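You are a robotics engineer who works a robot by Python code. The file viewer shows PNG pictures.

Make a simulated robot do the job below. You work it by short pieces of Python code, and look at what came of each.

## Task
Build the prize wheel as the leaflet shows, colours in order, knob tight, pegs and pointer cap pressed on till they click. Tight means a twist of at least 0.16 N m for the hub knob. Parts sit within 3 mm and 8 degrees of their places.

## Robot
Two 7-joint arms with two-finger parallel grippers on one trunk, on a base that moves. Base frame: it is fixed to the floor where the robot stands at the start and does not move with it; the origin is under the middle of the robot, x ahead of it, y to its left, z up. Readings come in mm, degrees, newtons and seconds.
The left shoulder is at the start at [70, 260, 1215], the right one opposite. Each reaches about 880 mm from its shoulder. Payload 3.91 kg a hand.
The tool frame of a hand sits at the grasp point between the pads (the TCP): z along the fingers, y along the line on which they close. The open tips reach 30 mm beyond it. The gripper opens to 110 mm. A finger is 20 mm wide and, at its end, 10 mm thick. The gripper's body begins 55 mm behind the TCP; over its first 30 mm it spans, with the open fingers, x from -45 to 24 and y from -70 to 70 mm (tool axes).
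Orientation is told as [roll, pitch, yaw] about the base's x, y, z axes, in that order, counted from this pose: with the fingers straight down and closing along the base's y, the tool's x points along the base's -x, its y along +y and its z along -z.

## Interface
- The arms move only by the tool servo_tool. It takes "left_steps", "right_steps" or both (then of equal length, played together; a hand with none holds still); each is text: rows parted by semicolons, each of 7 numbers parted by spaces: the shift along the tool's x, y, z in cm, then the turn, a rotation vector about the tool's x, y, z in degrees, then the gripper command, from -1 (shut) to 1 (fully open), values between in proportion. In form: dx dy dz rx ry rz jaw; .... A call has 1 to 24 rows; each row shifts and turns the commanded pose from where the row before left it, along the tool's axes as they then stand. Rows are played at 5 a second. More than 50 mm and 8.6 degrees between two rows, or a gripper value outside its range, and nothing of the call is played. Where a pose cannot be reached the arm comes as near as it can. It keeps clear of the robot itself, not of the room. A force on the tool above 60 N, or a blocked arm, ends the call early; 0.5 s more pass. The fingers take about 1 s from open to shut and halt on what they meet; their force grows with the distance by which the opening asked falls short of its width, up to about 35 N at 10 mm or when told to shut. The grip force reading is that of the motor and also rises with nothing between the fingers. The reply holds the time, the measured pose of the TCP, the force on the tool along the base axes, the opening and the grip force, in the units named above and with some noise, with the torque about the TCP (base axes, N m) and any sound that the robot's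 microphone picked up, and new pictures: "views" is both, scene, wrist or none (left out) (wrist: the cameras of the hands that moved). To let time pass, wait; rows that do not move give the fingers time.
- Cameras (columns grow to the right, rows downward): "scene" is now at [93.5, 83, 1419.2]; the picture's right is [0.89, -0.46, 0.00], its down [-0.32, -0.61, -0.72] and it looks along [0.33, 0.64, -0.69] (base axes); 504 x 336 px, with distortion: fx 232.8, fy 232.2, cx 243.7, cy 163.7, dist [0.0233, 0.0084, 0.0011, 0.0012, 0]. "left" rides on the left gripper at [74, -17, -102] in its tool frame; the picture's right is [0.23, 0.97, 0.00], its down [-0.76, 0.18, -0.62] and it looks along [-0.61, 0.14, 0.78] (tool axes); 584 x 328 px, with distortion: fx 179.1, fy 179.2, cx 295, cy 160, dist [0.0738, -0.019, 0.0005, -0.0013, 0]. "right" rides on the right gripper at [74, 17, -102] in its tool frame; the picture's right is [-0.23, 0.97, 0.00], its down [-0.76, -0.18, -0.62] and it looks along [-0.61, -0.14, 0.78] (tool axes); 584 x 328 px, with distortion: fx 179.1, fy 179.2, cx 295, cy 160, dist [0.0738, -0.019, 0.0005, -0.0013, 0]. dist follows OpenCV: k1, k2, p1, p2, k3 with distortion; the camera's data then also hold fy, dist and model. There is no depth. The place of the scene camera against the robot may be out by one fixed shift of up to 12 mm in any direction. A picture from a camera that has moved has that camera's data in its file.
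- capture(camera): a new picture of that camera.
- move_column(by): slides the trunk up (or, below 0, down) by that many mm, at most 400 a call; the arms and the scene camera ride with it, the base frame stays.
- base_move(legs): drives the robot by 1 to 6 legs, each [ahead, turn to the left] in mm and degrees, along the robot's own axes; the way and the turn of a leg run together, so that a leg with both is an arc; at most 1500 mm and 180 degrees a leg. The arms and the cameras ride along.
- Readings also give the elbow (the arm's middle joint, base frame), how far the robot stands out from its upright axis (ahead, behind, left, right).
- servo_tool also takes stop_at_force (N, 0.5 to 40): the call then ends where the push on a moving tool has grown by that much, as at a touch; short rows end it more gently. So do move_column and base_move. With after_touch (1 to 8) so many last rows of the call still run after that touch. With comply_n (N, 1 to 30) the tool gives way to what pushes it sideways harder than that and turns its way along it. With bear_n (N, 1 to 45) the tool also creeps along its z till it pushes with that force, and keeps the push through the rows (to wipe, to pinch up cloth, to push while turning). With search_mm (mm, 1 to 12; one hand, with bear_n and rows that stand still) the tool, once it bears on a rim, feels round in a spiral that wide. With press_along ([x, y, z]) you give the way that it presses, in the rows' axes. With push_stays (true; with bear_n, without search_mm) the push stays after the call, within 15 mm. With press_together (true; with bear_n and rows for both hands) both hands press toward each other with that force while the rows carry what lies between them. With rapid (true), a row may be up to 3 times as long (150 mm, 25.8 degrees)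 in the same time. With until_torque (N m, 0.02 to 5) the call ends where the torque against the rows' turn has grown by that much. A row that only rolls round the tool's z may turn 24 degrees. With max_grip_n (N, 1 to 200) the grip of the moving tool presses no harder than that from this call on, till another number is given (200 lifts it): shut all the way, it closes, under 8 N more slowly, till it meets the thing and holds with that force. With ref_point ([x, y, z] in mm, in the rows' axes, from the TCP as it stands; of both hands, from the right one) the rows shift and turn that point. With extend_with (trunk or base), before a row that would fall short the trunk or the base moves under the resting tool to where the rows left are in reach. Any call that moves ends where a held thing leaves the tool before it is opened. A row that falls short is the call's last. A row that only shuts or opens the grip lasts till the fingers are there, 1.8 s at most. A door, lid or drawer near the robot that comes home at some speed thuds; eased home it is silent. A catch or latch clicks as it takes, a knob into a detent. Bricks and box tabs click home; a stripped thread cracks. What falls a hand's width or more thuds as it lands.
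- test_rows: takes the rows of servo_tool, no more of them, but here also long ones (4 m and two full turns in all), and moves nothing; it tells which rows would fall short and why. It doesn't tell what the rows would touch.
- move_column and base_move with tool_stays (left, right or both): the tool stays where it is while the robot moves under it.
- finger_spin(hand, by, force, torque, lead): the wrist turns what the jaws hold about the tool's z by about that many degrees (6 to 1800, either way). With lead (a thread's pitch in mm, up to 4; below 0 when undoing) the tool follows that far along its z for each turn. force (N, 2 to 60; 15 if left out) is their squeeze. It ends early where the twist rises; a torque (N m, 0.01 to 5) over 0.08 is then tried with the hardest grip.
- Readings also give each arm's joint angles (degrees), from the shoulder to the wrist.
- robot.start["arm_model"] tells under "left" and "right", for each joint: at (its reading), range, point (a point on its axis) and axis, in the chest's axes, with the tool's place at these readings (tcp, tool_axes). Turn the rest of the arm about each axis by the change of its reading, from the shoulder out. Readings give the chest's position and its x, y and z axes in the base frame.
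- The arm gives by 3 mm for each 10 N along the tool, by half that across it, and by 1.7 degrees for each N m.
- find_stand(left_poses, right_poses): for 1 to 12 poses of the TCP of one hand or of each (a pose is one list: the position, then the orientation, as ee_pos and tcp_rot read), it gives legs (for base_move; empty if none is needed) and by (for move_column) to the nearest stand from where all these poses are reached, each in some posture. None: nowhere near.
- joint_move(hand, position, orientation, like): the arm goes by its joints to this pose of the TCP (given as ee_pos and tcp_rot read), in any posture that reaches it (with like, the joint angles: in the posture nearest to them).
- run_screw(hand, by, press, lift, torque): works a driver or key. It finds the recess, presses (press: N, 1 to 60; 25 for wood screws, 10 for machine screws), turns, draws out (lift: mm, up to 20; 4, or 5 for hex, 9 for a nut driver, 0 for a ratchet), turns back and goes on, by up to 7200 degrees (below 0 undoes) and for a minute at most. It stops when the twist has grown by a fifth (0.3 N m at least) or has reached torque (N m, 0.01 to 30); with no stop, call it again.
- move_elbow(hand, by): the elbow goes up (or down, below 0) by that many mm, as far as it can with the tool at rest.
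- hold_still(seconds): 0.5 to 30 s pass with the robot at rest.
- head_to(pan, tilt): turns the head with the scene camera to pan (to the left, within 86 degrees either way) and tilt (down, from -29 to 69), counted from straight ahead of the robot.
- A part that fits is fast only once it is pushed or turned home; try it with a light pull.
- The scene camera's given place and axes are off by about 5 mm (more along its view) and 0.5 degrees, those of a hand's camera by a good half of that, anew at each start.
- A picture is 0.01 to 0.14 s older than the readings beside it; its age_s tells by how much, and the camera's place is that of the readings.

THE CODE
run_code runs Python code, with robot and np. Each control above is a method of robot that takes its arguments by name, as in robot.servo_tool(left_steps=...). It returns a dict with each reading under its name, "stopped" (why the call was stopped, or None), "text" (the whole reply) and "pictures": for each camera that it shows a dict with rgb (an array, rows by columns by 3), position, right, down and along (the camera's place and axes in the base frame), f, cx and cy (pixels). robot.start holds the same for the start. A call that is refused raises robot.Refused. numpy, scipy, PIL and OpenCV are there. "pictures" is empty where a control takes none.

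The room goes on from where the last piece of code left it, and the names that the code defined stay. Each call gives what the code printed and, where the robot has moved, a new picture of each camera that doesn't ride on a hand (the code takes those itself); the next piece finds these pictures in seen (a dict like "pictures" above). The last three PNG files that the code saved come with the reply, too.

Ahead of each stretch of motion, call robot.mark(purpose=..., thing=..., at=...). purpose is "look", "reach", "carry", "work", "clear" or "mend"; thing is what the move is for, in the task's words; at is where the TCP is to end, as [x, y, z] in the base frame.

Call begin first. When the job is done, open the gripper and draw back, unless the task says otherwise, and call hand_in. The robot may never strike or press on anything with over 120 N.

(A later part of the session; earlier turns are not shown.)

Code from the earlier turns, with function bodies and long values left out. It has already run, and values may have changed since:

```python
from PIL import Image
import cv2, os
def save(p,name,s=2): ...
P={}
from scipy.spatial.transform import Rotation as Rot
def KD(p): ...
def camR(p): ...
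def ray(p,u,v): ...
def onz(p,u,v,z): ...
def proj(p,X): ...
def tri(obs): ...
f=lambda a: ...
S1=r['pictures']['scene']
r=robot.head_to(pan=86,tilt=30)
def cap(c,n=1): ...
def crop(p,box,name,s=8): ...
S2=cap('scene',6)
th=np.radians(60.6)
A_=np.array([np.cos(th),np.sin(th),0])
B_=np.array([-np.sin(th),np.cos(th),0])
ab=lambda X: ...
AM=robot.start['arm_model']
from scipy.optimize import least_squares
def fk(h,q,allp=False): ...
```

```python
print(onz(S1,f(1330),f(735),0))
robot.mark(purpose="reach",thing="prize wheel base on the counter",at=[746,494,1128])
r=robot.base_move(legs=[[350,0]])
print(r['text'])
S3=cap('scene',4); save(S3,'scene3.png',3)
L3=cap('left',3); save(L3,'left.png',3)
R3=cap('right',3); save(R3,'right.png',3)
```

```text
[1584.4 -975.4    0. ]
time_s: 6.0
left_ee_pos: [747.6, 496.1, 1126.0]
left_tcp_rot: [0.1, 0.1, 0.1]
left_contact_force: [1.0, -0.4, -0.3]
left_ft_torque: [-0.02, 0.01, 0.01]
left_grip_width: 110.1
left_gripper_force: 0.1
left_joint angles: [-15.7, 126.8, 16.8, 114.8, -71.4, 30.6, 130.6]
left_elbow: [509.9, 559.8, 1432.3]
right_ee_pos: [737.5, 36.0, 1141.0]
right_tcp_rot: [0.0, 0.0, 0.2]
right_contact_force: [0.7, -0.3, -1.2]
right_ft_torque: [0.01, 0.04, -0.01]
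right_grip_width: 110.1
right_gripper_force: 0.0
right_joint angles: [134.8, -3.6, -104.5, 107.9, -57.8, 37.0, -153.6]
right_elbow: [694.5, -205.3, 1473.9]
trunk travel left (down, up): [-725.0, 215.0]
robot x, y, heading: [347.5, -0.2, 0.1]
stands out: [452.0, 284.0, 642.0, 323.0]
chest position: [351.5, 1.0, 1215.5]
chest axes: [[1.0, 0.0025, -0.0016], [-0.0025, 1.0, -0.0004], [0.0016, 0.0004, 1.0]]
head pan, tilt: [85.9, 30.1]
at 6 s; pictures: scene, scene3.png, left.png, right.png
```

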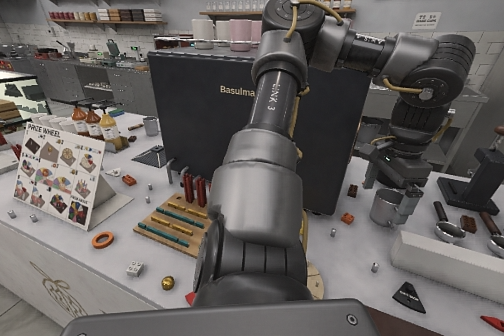

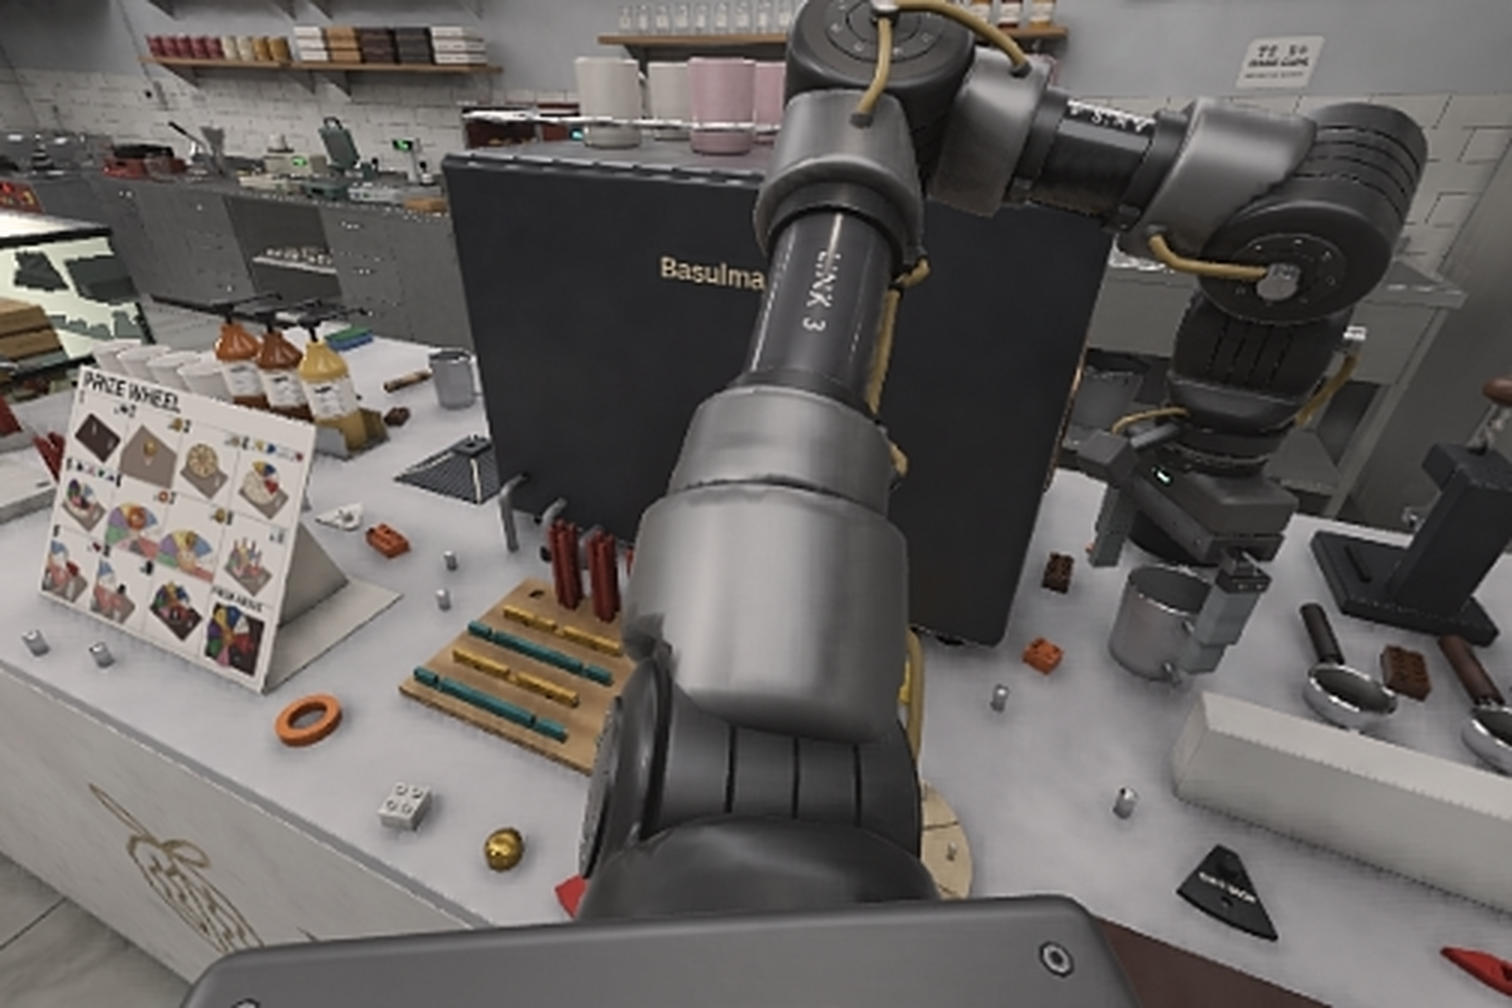

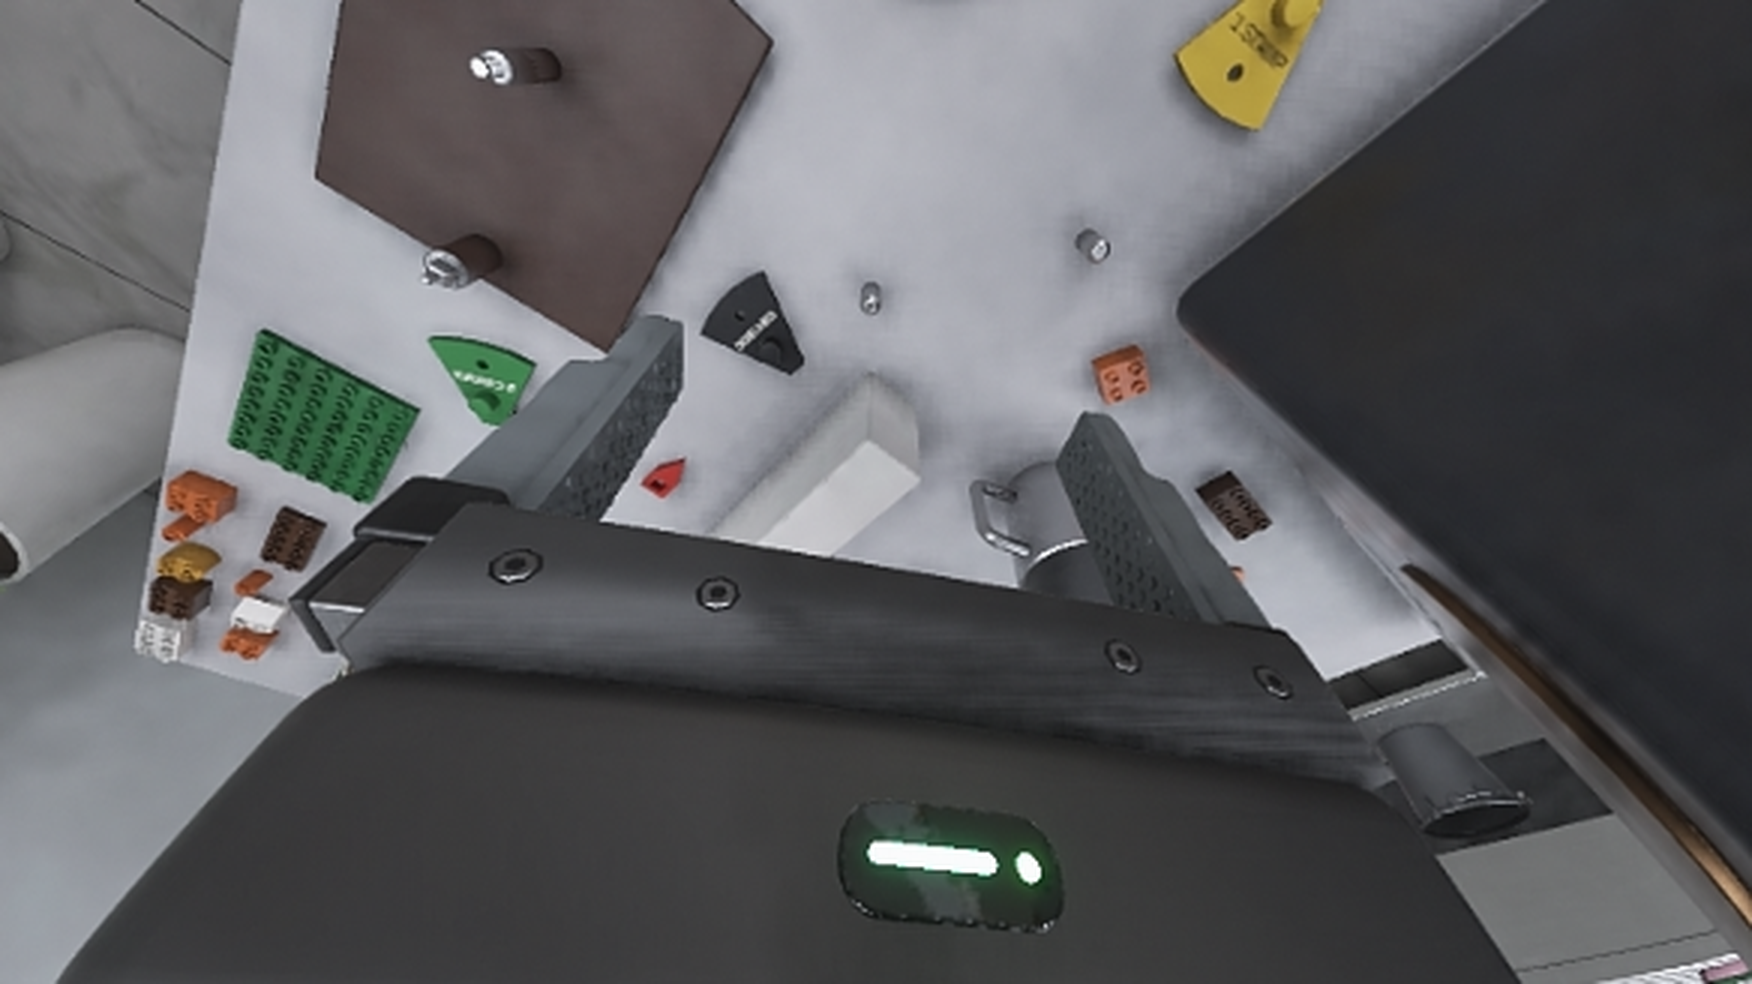

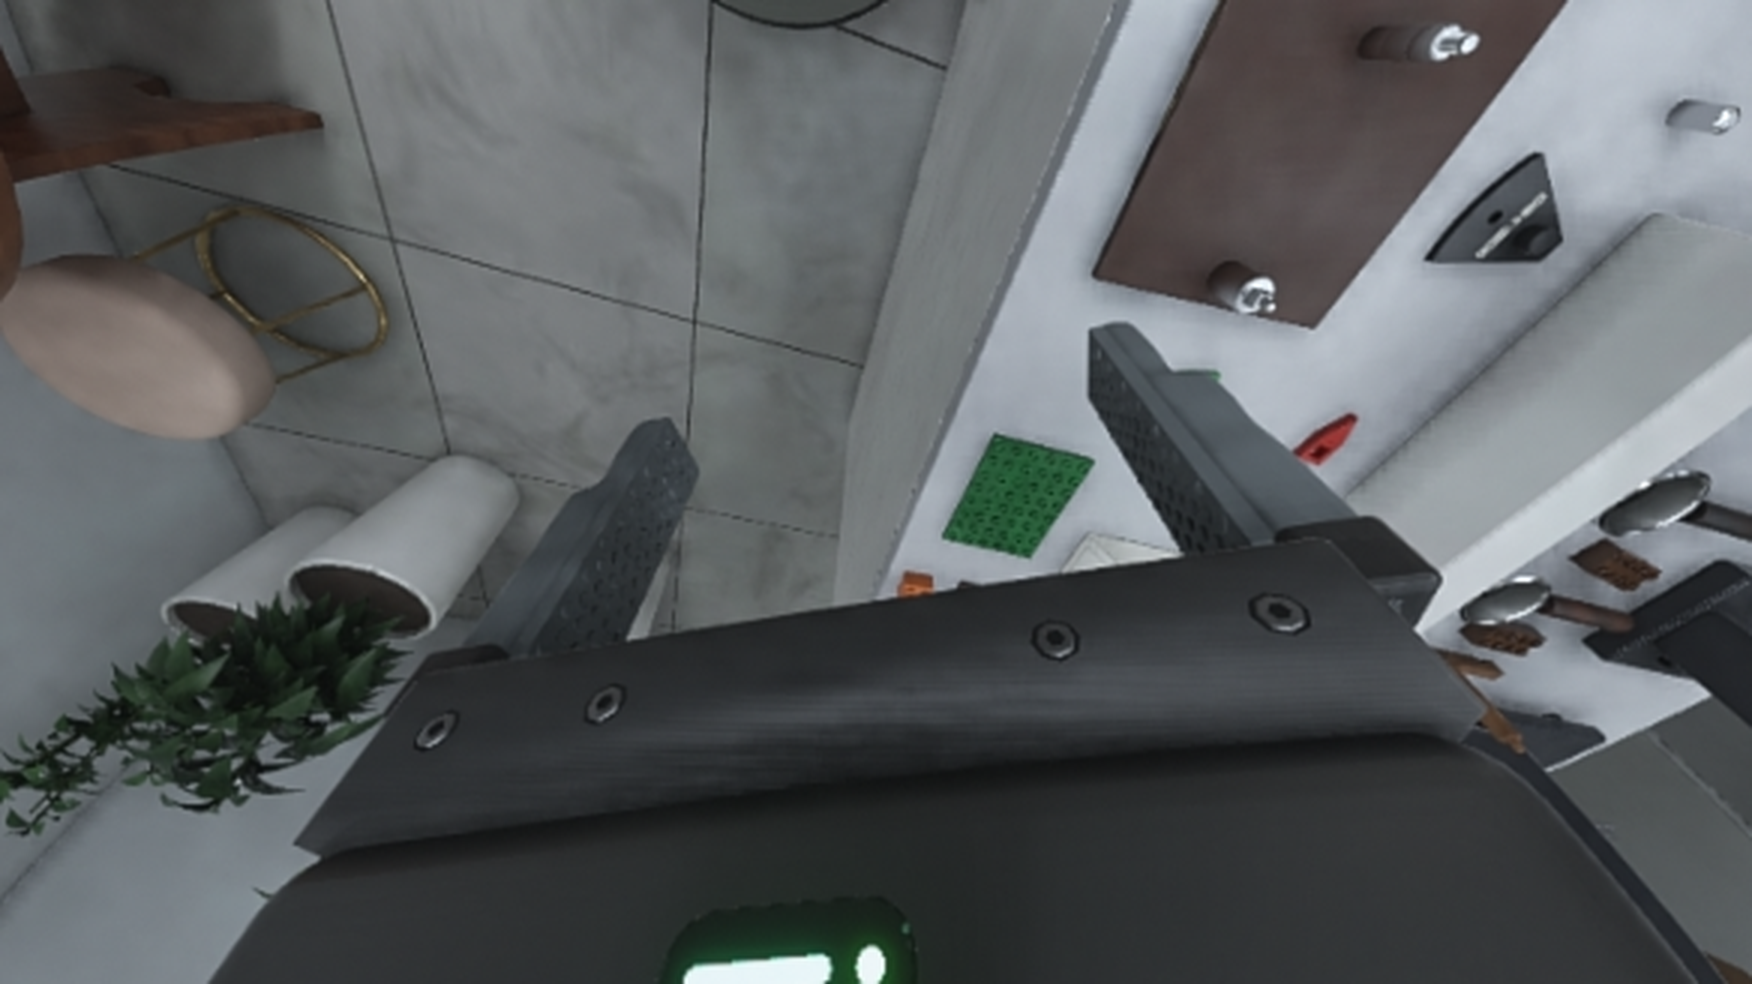

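```python
ZT=850
def W(a,b,z): return a*A_+b*B_+np.array([0,0,z])
def ortho(p,a0,a1,b0,b1,z,res=1.0):
    aa=np.arange(a1,a0,-res); bb=np.arange(b1,b0,-res)
    Bg,Ag=np.meshgrid(bb,aa)
    X=Ag[...,None]*A_+Bg[...,None]*B_+np.array([0,0,z])
    Xc=(X-np.array(p['position']))@camR(p)
    K,D=KD(p); zc=Xc[...,2]; x=Xc[...,0]/np.maximum(zc,1e-3); y=Xc[...,1]/np.maximum(zc,1e-3); r2=x*x+y*y
    k=1+D[0]*r2+D[1]*r2**2
    u=K[0,0]*(x*k+2*D[2]*x*y+D[3]*(r2+2*x*x))+K[0,2]; v=K[1,1]*(y*k+D[2]*(r2+2*y*y)+2*D[3]*x*y)+K[1,2]
    bad=(zc<10)|(r2>3.8); u[bad]=-10; v[bad]=-10
    return cv2.remap(p['rgb'],u.astype('f4'),v.astype('f4'),cv2.INTER_CUBIC)
ims=[ortho(p,450,1500,-1300,1700,850,2.0) for p in (P['scene'],S2,S3)]
Image.fromarray(np.vstack(ims)).save('a.png')
crop(S3,(90,95,190,215),'b.png',10)
for n,(u,v) in dict(ring=(308,722),white=(340,520),peg=(450,568),peg2=(444,607),brick=(388,548),wbrick=(405,815),knob=(503,855),blue=(345,340),dk=(397,418)).items(): print(n,ab(onz(S3,f(u),f(v),850)))
```

```text
ring [576.1 335.2 850. ]
white [871.5 657.  850. ]
peg [848.7 405.6 850. ]
peg2 [780.5 348.3 850. ]
brick [847.5 525.8 850. ]
wbrick [539.1 152.8 850. ]
knob [547.1  42.7 850. ]
blue [1508.6 1431.1  850. ]
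dk [1195.3  893.4  850. ]
at 6 s; pictures: a.png, b.png
```

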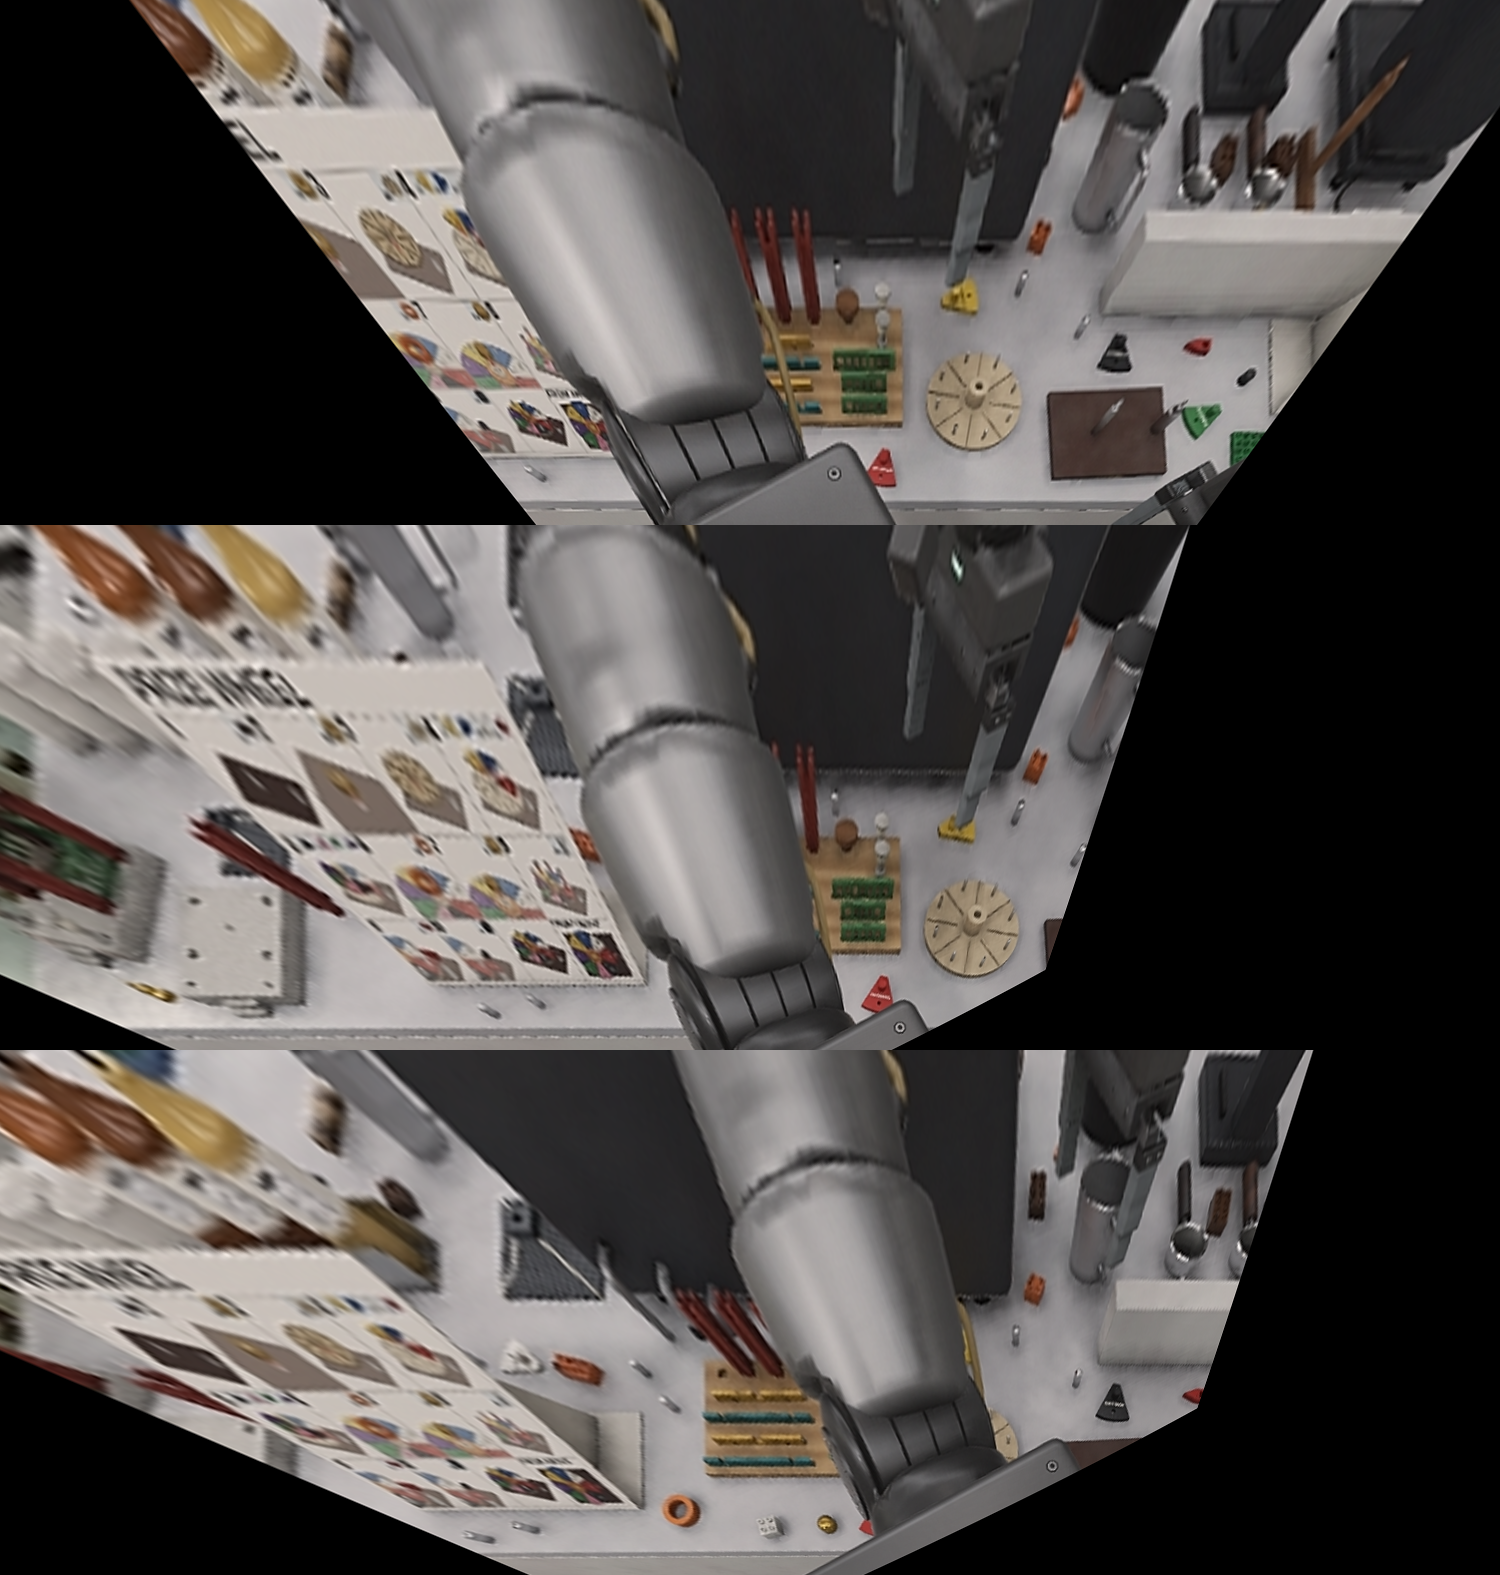

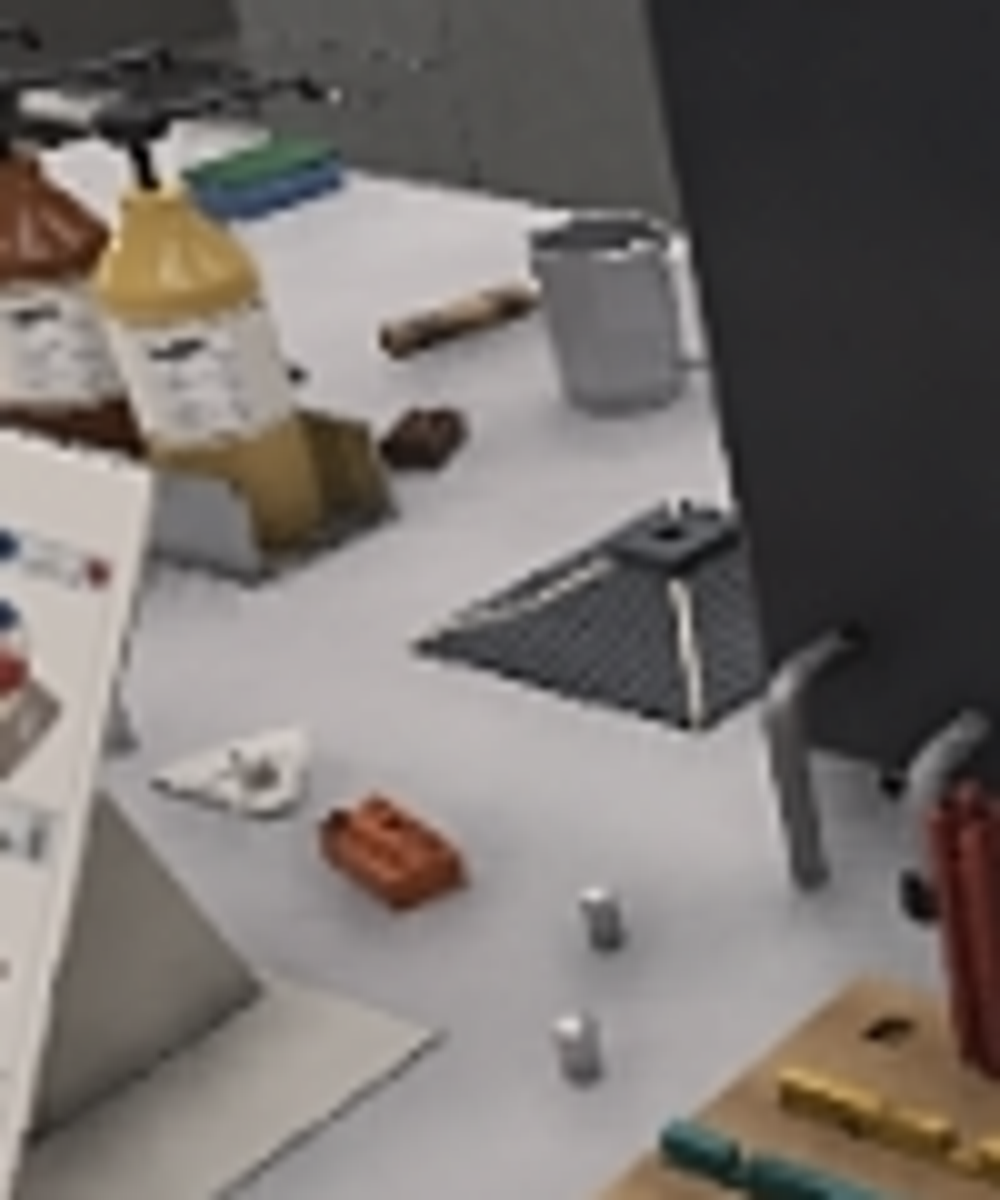

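```python
robot.mark(purpose="look",thing="missing wedges and washer",at=[737,36,1141])
r=robot.head_to(pan=35,tilt=38)
S4=cap('scene',4); save(S4,'scene4.png',3)
ims=[ortho(p,450,1300,-1500,100,850,1.2) for p in (S4,L3)]
Image.fromarray(np.vstack(ims)).save('a.png')
```

```text
at 8 s; pictures: scene, scene4.png, a.png
```

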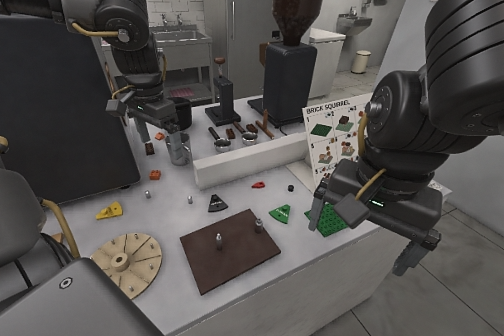

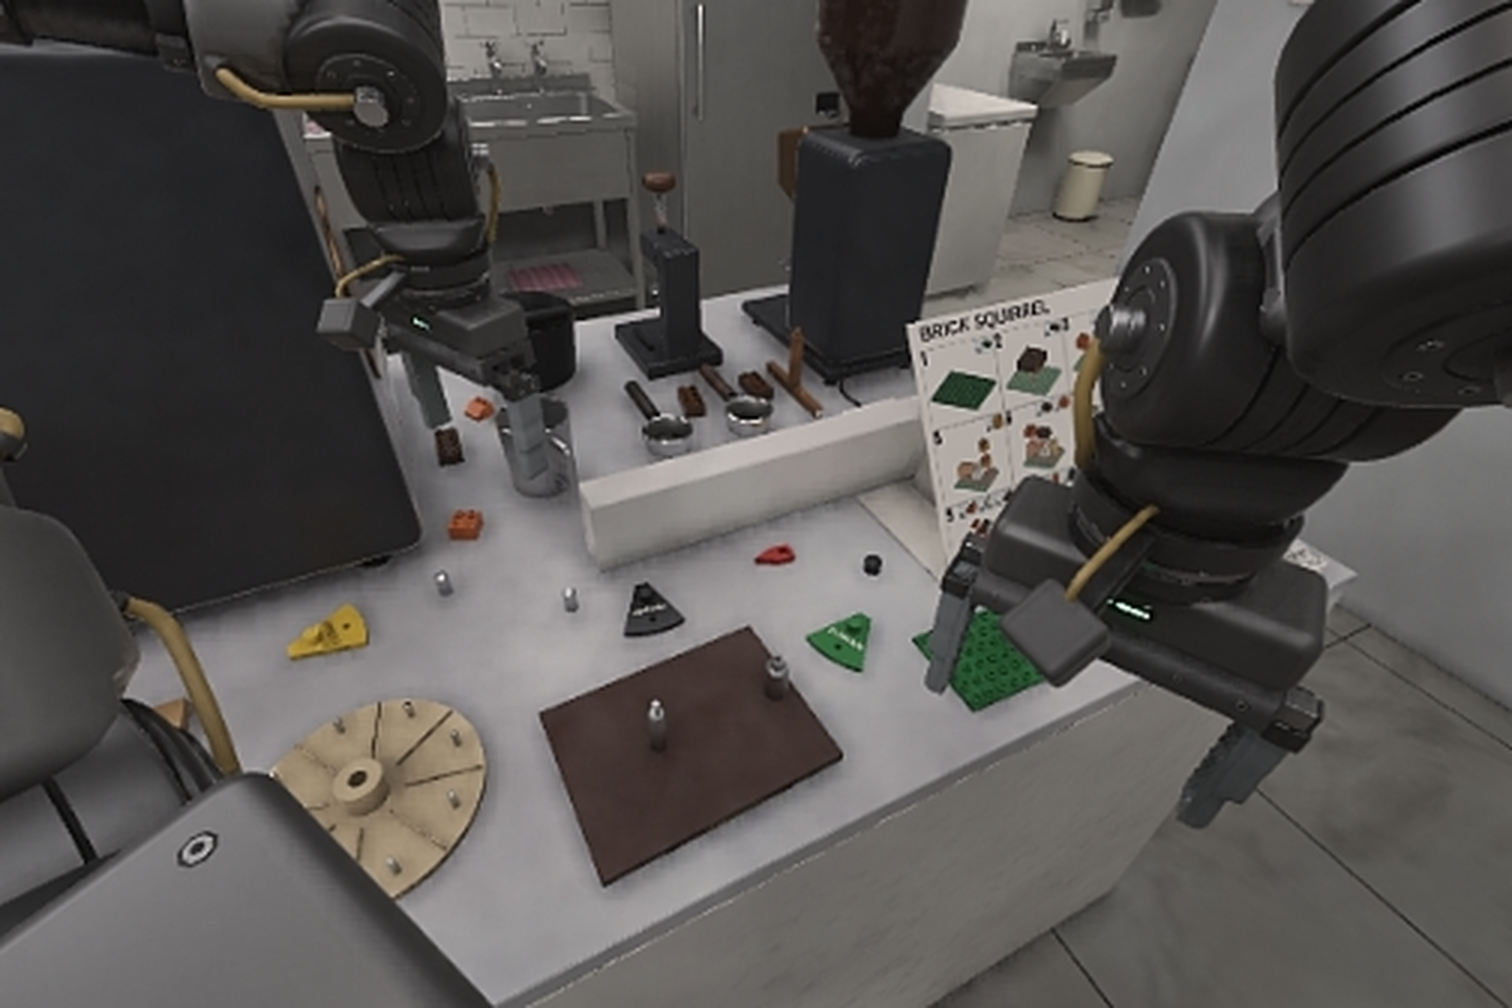

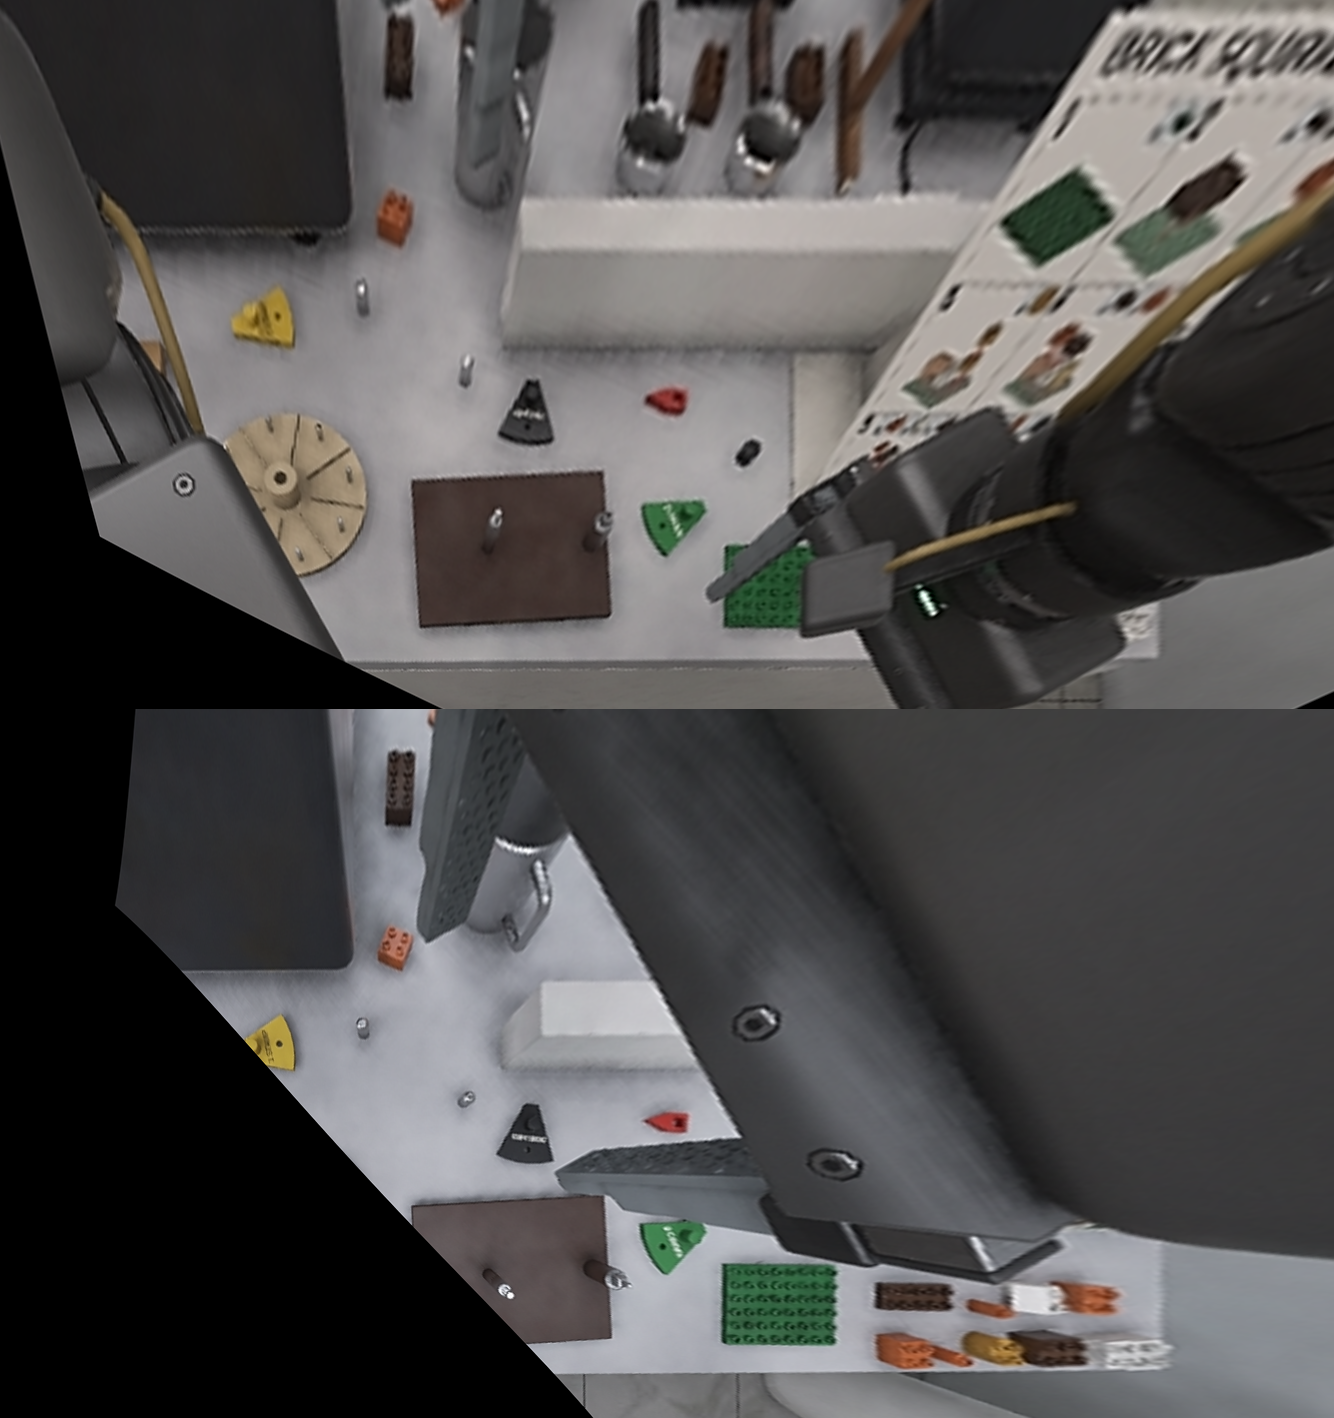

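```python
def planeimg(p,O,U,V,w,h,res):
    uu,vv=np.meshgrid(np.arange(0,w,res),np.arange(0,h,res))
    X=O+uu[...,None]*U+vv[...,None]*V
    uv=proj(p,X.reshape(-1,3)).reshape(*uu.shape,2).astype('f4')
    return cv2.remap(p['rgb'],uv[...,0],uv[...,1],cv2.INTER_CUBIC)
TL,e=tri([(S2,f(368),f(364)),(S3,f(81),f(366))]);print(ab(TL),e)
TR,e=tri([(S2,f(640),f(420)),(S3,f(317),f(427))]);print(ab(TR),e)
BL,e=tri([(S2,f(328),f(585)),(S3,f(40),f(592))]);print(ab(BL),e)
BR,e=tri([(S2,f(585),f(678)),(S3,f(263),f(692))]);print(ab(BR),e)
def leaf(p,res=0.35):
    O=W(735,835,1115);U=-B_;V=W(580,835,852)-O;h=np.linalg.norm(V);return planeimg(p,O,U,V/h,430,h,res)
Image.fromarray(leaf(S2)).save('a.png')
for n,(u,v) in dict(tleg=(430,203),tleg2=(460,305),stool=(490,440),stool2=(390,20)).items(): print(n,ab(onz(P['right'],f(u),f(v),0)))
print('table',[ab(onz(P['right'],f(u),f(v),740)) for u,v in ((0,170),(150,270),(300,450))])
print('stool',[ab(onz(P['right'],f(u),f(v),460)) for u,v in ((245,30),(130,80),(420,510))])
print('edge',[ab(onz(S3,f(u),f(v),850)) for u,v in ((0,660),(480,922))],[ab(onz(S4,f(u),f(v),850)) for u,v in ((500,1000),(1130,683))],[ab(onz(S2,f(u),f(v),850)) for u,v in ((0,513),(590,765))])
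print('floor',[ab(onz(S2,f(u),f(v),0)) for u,v in ((145,805),(340,935),(105,828),(0,730))])
```

```text
[ 720.1  821.9 1124.5] [2.0231633437215018, 2.0231633437212864]
[ 728.4  404.9 1119.3] [1.251589617080276, 1.251589617079782]
[567.7 809.7 869.5] [4.556904375455153, 4.556904375455376]
[576.6 403.7 860.6] [2.533881784472379, 2.533881784472306]
tleg [-611.6 -766.6    0. ]
tleg2 [-597.2 -978.9    0. ]
stool [ -592.6 -1362.4     0. ]
stool2 [-609.3 -476.     0. ]
table [array([-446.1, -526.7,  740. ]), array([-366.6, -586.3,  740. ]), array([-312.7, -769.1,  740. ])]
stool [array([-459.5, -445.4,  460. ]), array([-600. , -532.1,  460. ]), array([ -442.2, -1156.3,   460. ])]
edge [array([493.8, 743.8, 850. ]), array([495.2,  20.4, 850. ])] [array([ 508.4, -318.3,  850. ]), array([ 509.3, -930.5,  850. ])] [array([ 494.9, 1450.3,  850. ]), array([485.5, 333.4, 850. ])]
floor [array([ 499.9, 1671.8,    0. ]), array([ 484.7, 1020.7,    0. ]), array([ 431.7, 1688.7,    0. ]), array([ 484.3, 2234.3,    0. ])]
at 8 s; pictures: a.png
```

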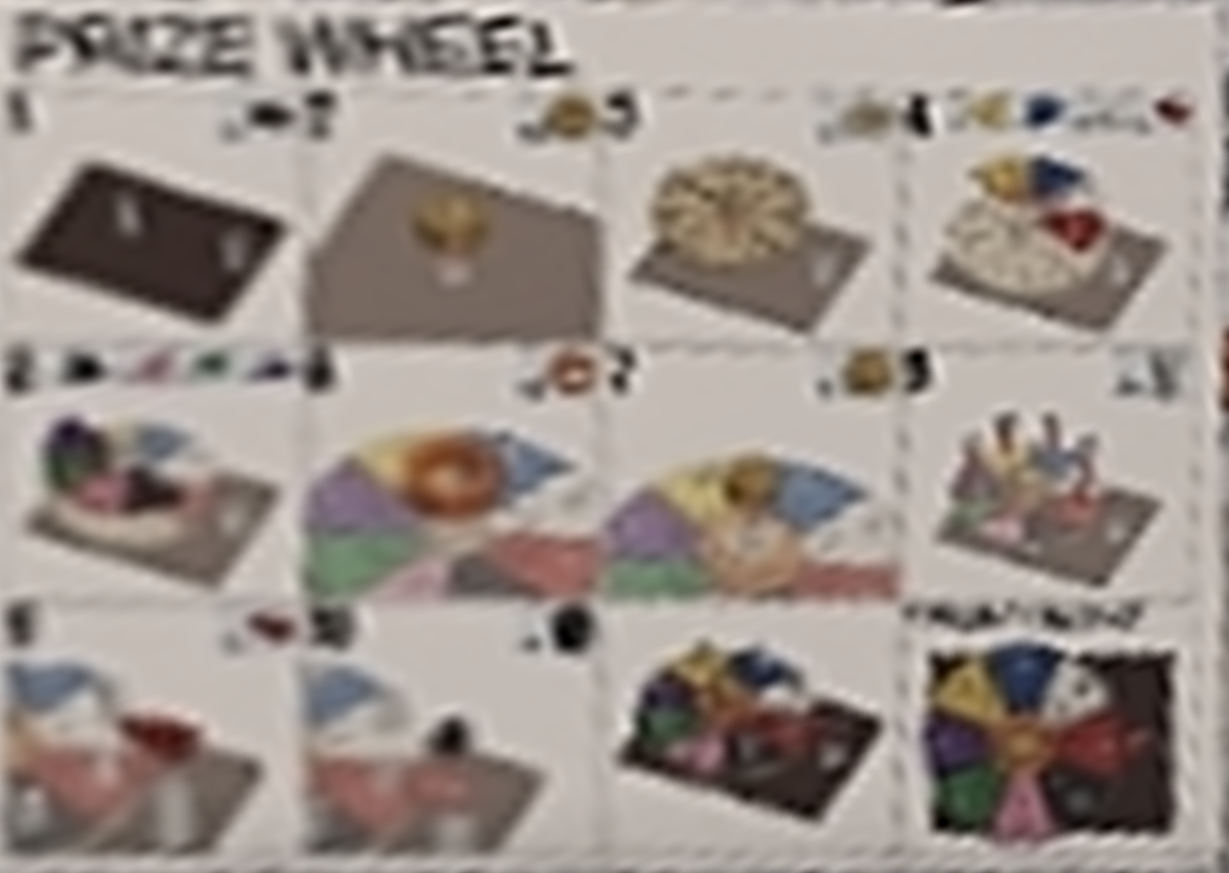

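```python
R0=np.diag([-1.,1,-1])
def rpy2R(rpy): return Rot.from_euler('xyz',rpy,degrees=True).as_matrix()@R0
def R2rpy(R): return Rot.from_matrix(R@R0).as_euler('xyz',degrees=True)
RNG=np.array(AM['left']['range'])
def ik(pos,R,q0,h='left',wq=0.02,wm=0.0):
    q0=np.clip(np.array(q0,float),RNG[:,0]+.1,RNG[:,1]-.1); mid=RNG.mean(1); half=(RNG[:,1]-RNG[:,0])/2
    def res(q):
        T,Ro=fk(h,q)
        U,_,Vt=np.linalg.svd(Ro@R.T)
        return np.r_[T-pos,Rot.from_matrix(U@Vt).as_rotvec()*300,wq*(q-q0),wm*((q-mid)/half)**3]
    s=least_squares(res,q0,bounds=(RNG[:,0],RNG[:,1]))
    return s.x,np.linalg.norm(s.fun[:6])
q0=AM['left']['at']
for name,p in dict(start=(396,494,-87),behindA=(270,710,-450),behindB=(70,710,-450),behindC=(-150,710,-450),axle=(470,465,-410),front=(300,350,-450),over=(270,710,-100),over2=(200,500,-100)).items():
    for yaw in (-90,0,90,180):
        q,e=ik(np.array(p,float),rpy2R([0,0,yaw]),np.array(q0)-np.array([0,0,0,0,0,0,yaw]),wm=1.0); T,Ro,pts=fk('left',q,True)
        print(name,yaw,q.round(),round(e,1),'elbow',pts[3].round())
```

```text
start -90 [-13. 132.   8. 115. -62.  32.  42.] 0.0 elbow [159. 536. 245.]
start 0 [-14. 129.  12. 115. -67.  32. 131.] 0.0 elbow [160. 548. 231.]
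start 90 [ -13.  134.    6.  116.  -59.   33. -138.] 0.0 elbow [159. 530. 252.]
start 180 [-14. 130.  12. 115. -66.  32. -49.] 0.0 elbow [160. 547. 232.]
behindA -90 [-64. 109. -12.  83. -13.  15.  16.] 0.0 elbow [190. 619.  25.]
behindA 0 [-14.  83. -18.  77. -58.   0.  77.] 0.0 elbow [ 86. 635. -59.]
behindA 90 [ -66.  112.  -16.   83.   -7.   16. -160.] 0.0 elbow [206. 613.  28.]
behindA 180 [ -14.   83.  -18.   77.  -58.    1. -103.] 0.0 elbow [ 86. 635. -59.]
behindB -90 [-42. 103. -62.  93.  15.   7.   8.] 0.0 elbow [121. 634.  35.]
behindB 0 [-33. 102. -68.  93.  11.   7.  96.] 0.0 elbow [108. 636.  39.]
behindB 90 [ -49.  104.  -59.   93.   19.    7. -170.] 0.0 elbow [131. 633.  32.]
behindB 180 [-33. 102. -68.  93.  11.   7. -84.] 0.0 elbow [108. 636.  38.]
behindC -90 [  82.  129. -147.   80.  -27.   14.  -44.] 0.0 elbow [-158.  564.    7.]
behindC 0 [-66.  85. -72.  76.  48.   7.  96.] 0.0 elbow [ 17. 634. -34.]
behindC 90 [ -42.   85. -100.   76.   52.    5. -172.] 0.1 elbow [ 24. 634. -43.]
behindC 180 [-66.  85. -72.  76.  48.   7. -84.] 0.0 elbow [ 17. 634. -34.]
axle -90 [-66. 146.  -0. 102. -12.   7.  57.] 24.9 elbow [369. 471.  99.]
axle 0 [-66. 146.  -0. 102. -12.   7. 147.] 24.9 elbow [369. 472.  99.]
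axle 90 [ -66.  146.   -0.  102.  -12.    7. -123.] 24.9 elbow [369. 471.  99.]
axle 180 [-66. 146.  -0. 102. -12.   7. -33.] 24.9 elbow [369. 471.  99.]
front -90 [-66. 142.  -0. 133. -13. -21.  60.] 73.7 elbow [356. 492.  94.]
front 0 [-66. 142.  -0. 133. -13. -21. 150.] 73.6 elbow [356. 492.  93.]
front 90 [ -66.  142.   -0.  133.  -13.  -21. -120.] 73.7 elbow [356. 492.  93.]
front 180 [-66. 142.  -0. 133. -13. -21. -30.] 73.7 elbow [356. 492.  93.]
over -90 [ -1. 136. -44.  96. -41.  42.   7.] 0.0 elbow [ 97. 537. 258.]
over 0 [  7. 128. -35.  93. -62.  36.  88.] 0.0 elbow [ 70. 568. 222.]
over 90 [  -9.  143.  -53.   98.  -19.   45. -164.] 0.0 elbow [133. 509. 279.]
over 180 [  7. 128. -35.  93. -61.  37. -92.] 0.0 elbow [ 70. 567. 223.]
over2 -90 [ 30. 135. -28. 144. -62.  29.  39.] 0.1 elbow [-33. 538. 237.]
over2 0 [ 30. 135. -27. 144. -63.  29. 129.] 0.0 elbow [-33. 539. 236.]
over2 90 [  30.  135.  -27.  144.  -63.   29. -141.] 0.1 elbow [-34. 539. 236.]
over2 180 [ 30. 135. -28. 144. -62.  29. -51.] 0.0 elbow [-33. 537. 238.]
at 8 s; pictures: none, as the robot has not moved
```

```python
import time
_m=AM['left']; _P=np.array(_m['point']); _A=np.array(_m['axis']); _A/=np.linalg.norm(_A,axis=1)[:,None]; _at=np.array(_m['at'])
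_K=[np.array([[0,-a[2],a[1]],[a[2],0,-a[0]],[-a[1],a[0],0]]) for a in _A]; _K2=[k@k for k in _K]
_U,_,_Vt=np.linalg.svd(np.array(_m['tool_axes']).T); _Rt=_U@_Vt
def fkl(q):
    R=np.eye(3); t=np.zeros(3); pts=np.zeros((7,3)); ax=np.zeros((7,3)); d=np.radians(q-_at)
    for i in range(7):
        pts[i]=R@_P[i]+t; ax[i]=R@_A[i]
        Ri=np.eye(3)+np.sin(d[i])*_K[i]+(1-np.cos(d[i]))*_K2[i]
        t=R@(_P[i]-Ri@_P[i])+t; R=R@Ri
    return R@np.array(_m['tcp'])+t,R@_Rt,pts,ax
def ikd(pos,R,q,it=60,ns=0.0):
    q=np.array(q,float); mid=RNG.mean(1); half=(RNG[:,1]-RNG[:,0])/2
    for k in range(it):
        T,Ro,pts,ax=fkl(q)
        e=np.r_[pos-T,Rot.from_matrix(R@Ro.T).as_rotvec()*300]
        if np.linalg.norm(e)<0.05 and ns==0: break
        J=np.vstack([np.cross(ax,T-pts).T,ax.T*300])
        Jp=J.T@np.linalg.inv(J@J.T+25*np.eye(6))
        dq=Jp@e
        if ns: dq+=(np.eye(7)-Jp@J)@(-ns*((q-mid)/half)**5*np.array([1,1,1,1,1,1,0]))
        dq*=min(1,0.3/np.abs(dq).max())
        q=np.clip(q+np.degrees(dq),RNG[:,0],RNG[:,1])
    return q,np.linalg.norm(e)
rs=np.random.RandomState(0)
def fam(p,yaw=0,n=60,R=None):
    out=[]
    for i in range(n):
        q,e=ikd(np.array(p,float),rpy2R([0,0,yaw]) if R is None else R,rs.uniform(RNG[:,0],RNG[:,1]))
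        if e<0.5: out.append(q)
    return sorted(out,key=lambda q:q[0])
for name,p in dict(behindA=(270,710,-450),behindB=(70,710,-450),axle=(470,465,-410),front=(400,350,-450),over=(270,710,-150),over2=(450,400,-150)).items():
    o=fam(p); print(name)
    for q in o[::max(1,len(o)//7)]: print('  ',q.round(),fkl(q)[2][3].round())
```

```text
behindA
   [-66.  97.  12.  81. -37.  10.  91.] [130. 635.  -6.]
   [-16.  68.  14.  70. -80. -19.  63.] [  63.  614. -137.]
   [ 10.  87. -48.  78. -51.   4.  81.] [ 98. 636. -41.]
   [  24.   25.   89.   74.  -68. -115.  -22.] [ 203.  449. -301.]
   [ 56.  88. -99.  79. -47.   6.  84.] [106. 637. -30.]
   [ 64.  33. 107.  70.  80. -20. 166.] [ 336.  491. -140.]
   [ 76.  37. 121.  75.  66.  -5. 156.] [342. 510. -86.]
   [ 85.  42. 130.  78.  53.   3. 148.] [333. 530. -45.]
   [100.  53. 147.  82.  25.  13. 130.] [285. 573.  12.]
behindB
   [-66.  54.  51.  86. -70. -12.  53.] [-106.  581. -100.]
   [-53.  48.  58.  83. -84. -23.  46.] [-105.  559. -154.]
   [ -6. 101. -86.  93.   2.   8.  91.] [ 77. 637.  42.]
   [  1. 101. -91.  93.  -0.   8.  90.] [ 68. 637.  42.]
   [  21.  102. -104.   93.   -7.    8.   86.] [ 46. 637.  41.]
   [  96.  117. -134.   89.  -51.   -2.   63.] [-80. 607. -36.]
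   [137.  77. 118.  93.  16.   7.  98.] [122. 634.  35.]
axle
   [ 56.  58. -66.  89. -84. -17. 116.] [ 263.  567. -114.]
   [ 56.  58. -66.  89. -84. -17. 116.] [ 263.  567. -114.]
   [ 56.  58. -66.  89. -84. -17. 116.] [ 263.  567. -114.]
   [ 69.  60. -88.  91. -74. -11. 120.] [273. 571. -76.]
   [  93.   55. -129.   94.  -54.   -1.  128.] [305. 558.  -5.]
   [ 102.   50. -147.   96.  -42.    3.  133.] [326. 538.  28.]
   [102.   9. 147.  97.  30.   6. 167.] [438. 337.  53.]
front
   [ 50.  52. -71. 110. -84. -27. 142.] [ 271.  542. -155.]
   [ 50.  52. -71. 110. -84. -27. 142.] [ 271.  542. -155.]
   [ 50.  52. -71. 110. -84. -27. 142.] [ 271.  542. -155.]
   [ 54.  53. -78. 110. -80. -25. 142.] [ 278.  545. -141.]
   [ 57.  53. -83. 110. -78. -24. 143.] [ 283.  546. -132.]
   [ 62.  54. -90. 111. -74. -23. 144.] [ 290.  546. -117.]
   [  78.   51. -115.  112.  -60.  -19.  147.] [321. 537. -66.]
   [  95.   41. -147.  113.  -38.  -15.  153.] [369. 493.   1.]
over
   [-14. 139. -54.  99. -13.  38. 109.] [153. 525. 259.]
   [  5. 126. -39.  96. -54.  32.  93.] [ 77. 579. 206.]
   [ 17. 116. -31.  93. -76.  24.  85.] [ 53. 608. 150.]
   [ 22. 111. -29.  91. -84.  20.  83.] [ 49. 618. 125.]
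   [ 22. 111. -29.  91. -84.  20.  83.] [ 49. 618. 125.]
   [ 22. 111. -29.  91. -84.  20.  83.] [ 49. 618. 125.]
   [113.  32.  83.  91.  84.  20. 145.] [349. 484. 125.]
   [168.  42. 128.  99. -18.  38. 107.] [142. 531. 256.]
over2
   [-54. 124.  62. 116. -84.  19. 146.] [270. 557. 127.]
   [-34. 138.  24. 118. -54.  24. 150.] [256. 504. 224.]
   [-30. 147.  10. 118. -38.  26. 153.] [258. 461. 261.]
   [124. -16. 115. 117.  62.  23. 171.] [383. 181. 200.]
   [ 126.   56. -118.  116.  -84.   19.  146.] [270. 557. 127.]
   [ 126.   56. -118.  116.  -84.   19.  146.] [270. 557. 127.]
   [ 140.   49. -142.  117.  -67.   22.  148.] [259. 533. 185.]
   [143.  -1. 147. 119.  23.  27. 164.] [320. 270. 285.]
at 8 s; pictures: none, as the robot has not moved
```

```python
def T3(*o):
    X,e=tri([(p,f(u),f(v)) for p,u,v in o]); return ab(X),np.round(e,1)
Ps=P['scene'];Pl=P['left']
print('mach corner',T3((S4,417,545),(S3,1003,643),(Ps,950,350),(L3,1180,305),(S1,411,488)))
print('mach top L',T3((S3,443,156),(S2,737,168)))
print('mach top R',T3((S1,280,75),(S4,258,55)))
print('col top',T3((Pl,1500,295),(Ps,660,328),(S2,938,538)))
print('peg3 top',T3((Pl,1317,369),(Ps,703,366),(S2,974,581),(S1,100,635)))
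print('peg2 top',T3((L3,1099,250),(S4,442,575),(S3,1000,689),(Ps,967,377)))
print('peg1 top',T3((L3,870,304),(S4,570,592),(S3,1127,792),(R3,1727,119)))
print('axle top',T3((L3,480,67),(S4,656,704),(R3,1469,44),(Ps,1188,510)))
print('post top',T3((L3,426,280),(S4,782,657),(R3,1268,308)))
print('hub top',T3((Pl,818,426),(S4,358,779),(S2,1250,803),(P['right'],1609,300)))
print('basecorner',T3((L3,772,42),(S4,541,713),(Ps,1055,495)),T3((L3,316,178),(S4,842,755),(R3,1094,275)))
print('spouts',T3((S2,556,311),(S3,350,318)),T3((S2,513,322),(S3,310,320)),'bottle',T3((S2,525,343),(S3,318,345)))
print('hose',ab(onz(S3,f(513),f(550),850)))
```

```text
mach corner (array([ 972.5, -320.4,  888.5]), array([1.6, 2.9, 5.7, 1.5, 3.4]))
mach top L (array([ 975.7,  400.2, 1363.6]), array([7., 7.]))
mach top R (array([1013.3, -335. , 1362.9]), array([6.2, 6.2]))
col top (array([834.1,  68.4, 988.3]), array([4.8, 5.2, 6.4]))
peg3 top (array([904. ,  21.4, 895.6]), array([4.7, 0.7, 8.4, 8.6]))
peg2 top (array([ 911.6, -333.5,  880.9]), array([3.3, 7.9, 5.1, 2.6]))
peg1 top (array([ 831.2, -454.7,  876.6]), array([3. , 6.7, 6. , 4.7]))
axle top (array([ 628. , -482.1,  920.7]), array([2.8, 7. , 2.6, 4.1]))
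post top (array([ 633.3, -606.5,  914.5]), array([3. , 4. , 2.8]))
hub top (array([ 691. , -246. ,  881.8]), array([5.8, 8.6, 5.6, 4.8]))
basecorner (array([ 707.2, -393.4,  862.6]), array([1.9, 5.1, 3.8])) (array([ 551.2, -627.8,  858.8]), array([1.4, 6.4, 6. ]))
spouts (array([1089.1,  802.2, 1100.6]), array([3., 3.])) (array([1076. ,  891.2, 1081.1]), array([4.6, 4.6])) bottle (array([1045.4,  843.4, 1054.9]), array([1.7, 1.7]))
hose [921.8 354.9 850. ]
at 8 s; pictures: none, as the robot has not moved
```

```python
robot.mark(purpose="look",thing="floor along the counter",at=[748,496,1126])
r=robot.head_to(pan=86,tilt=50)
S5=cap('scene',3); save(S5,'scene5.png',3)
Image.fromarray(ortho(S5,-600,700,-300,1800,0,2)).save('a.png')
```

```text
at 9 s; pictures: scene, scene5.png, a.png
```

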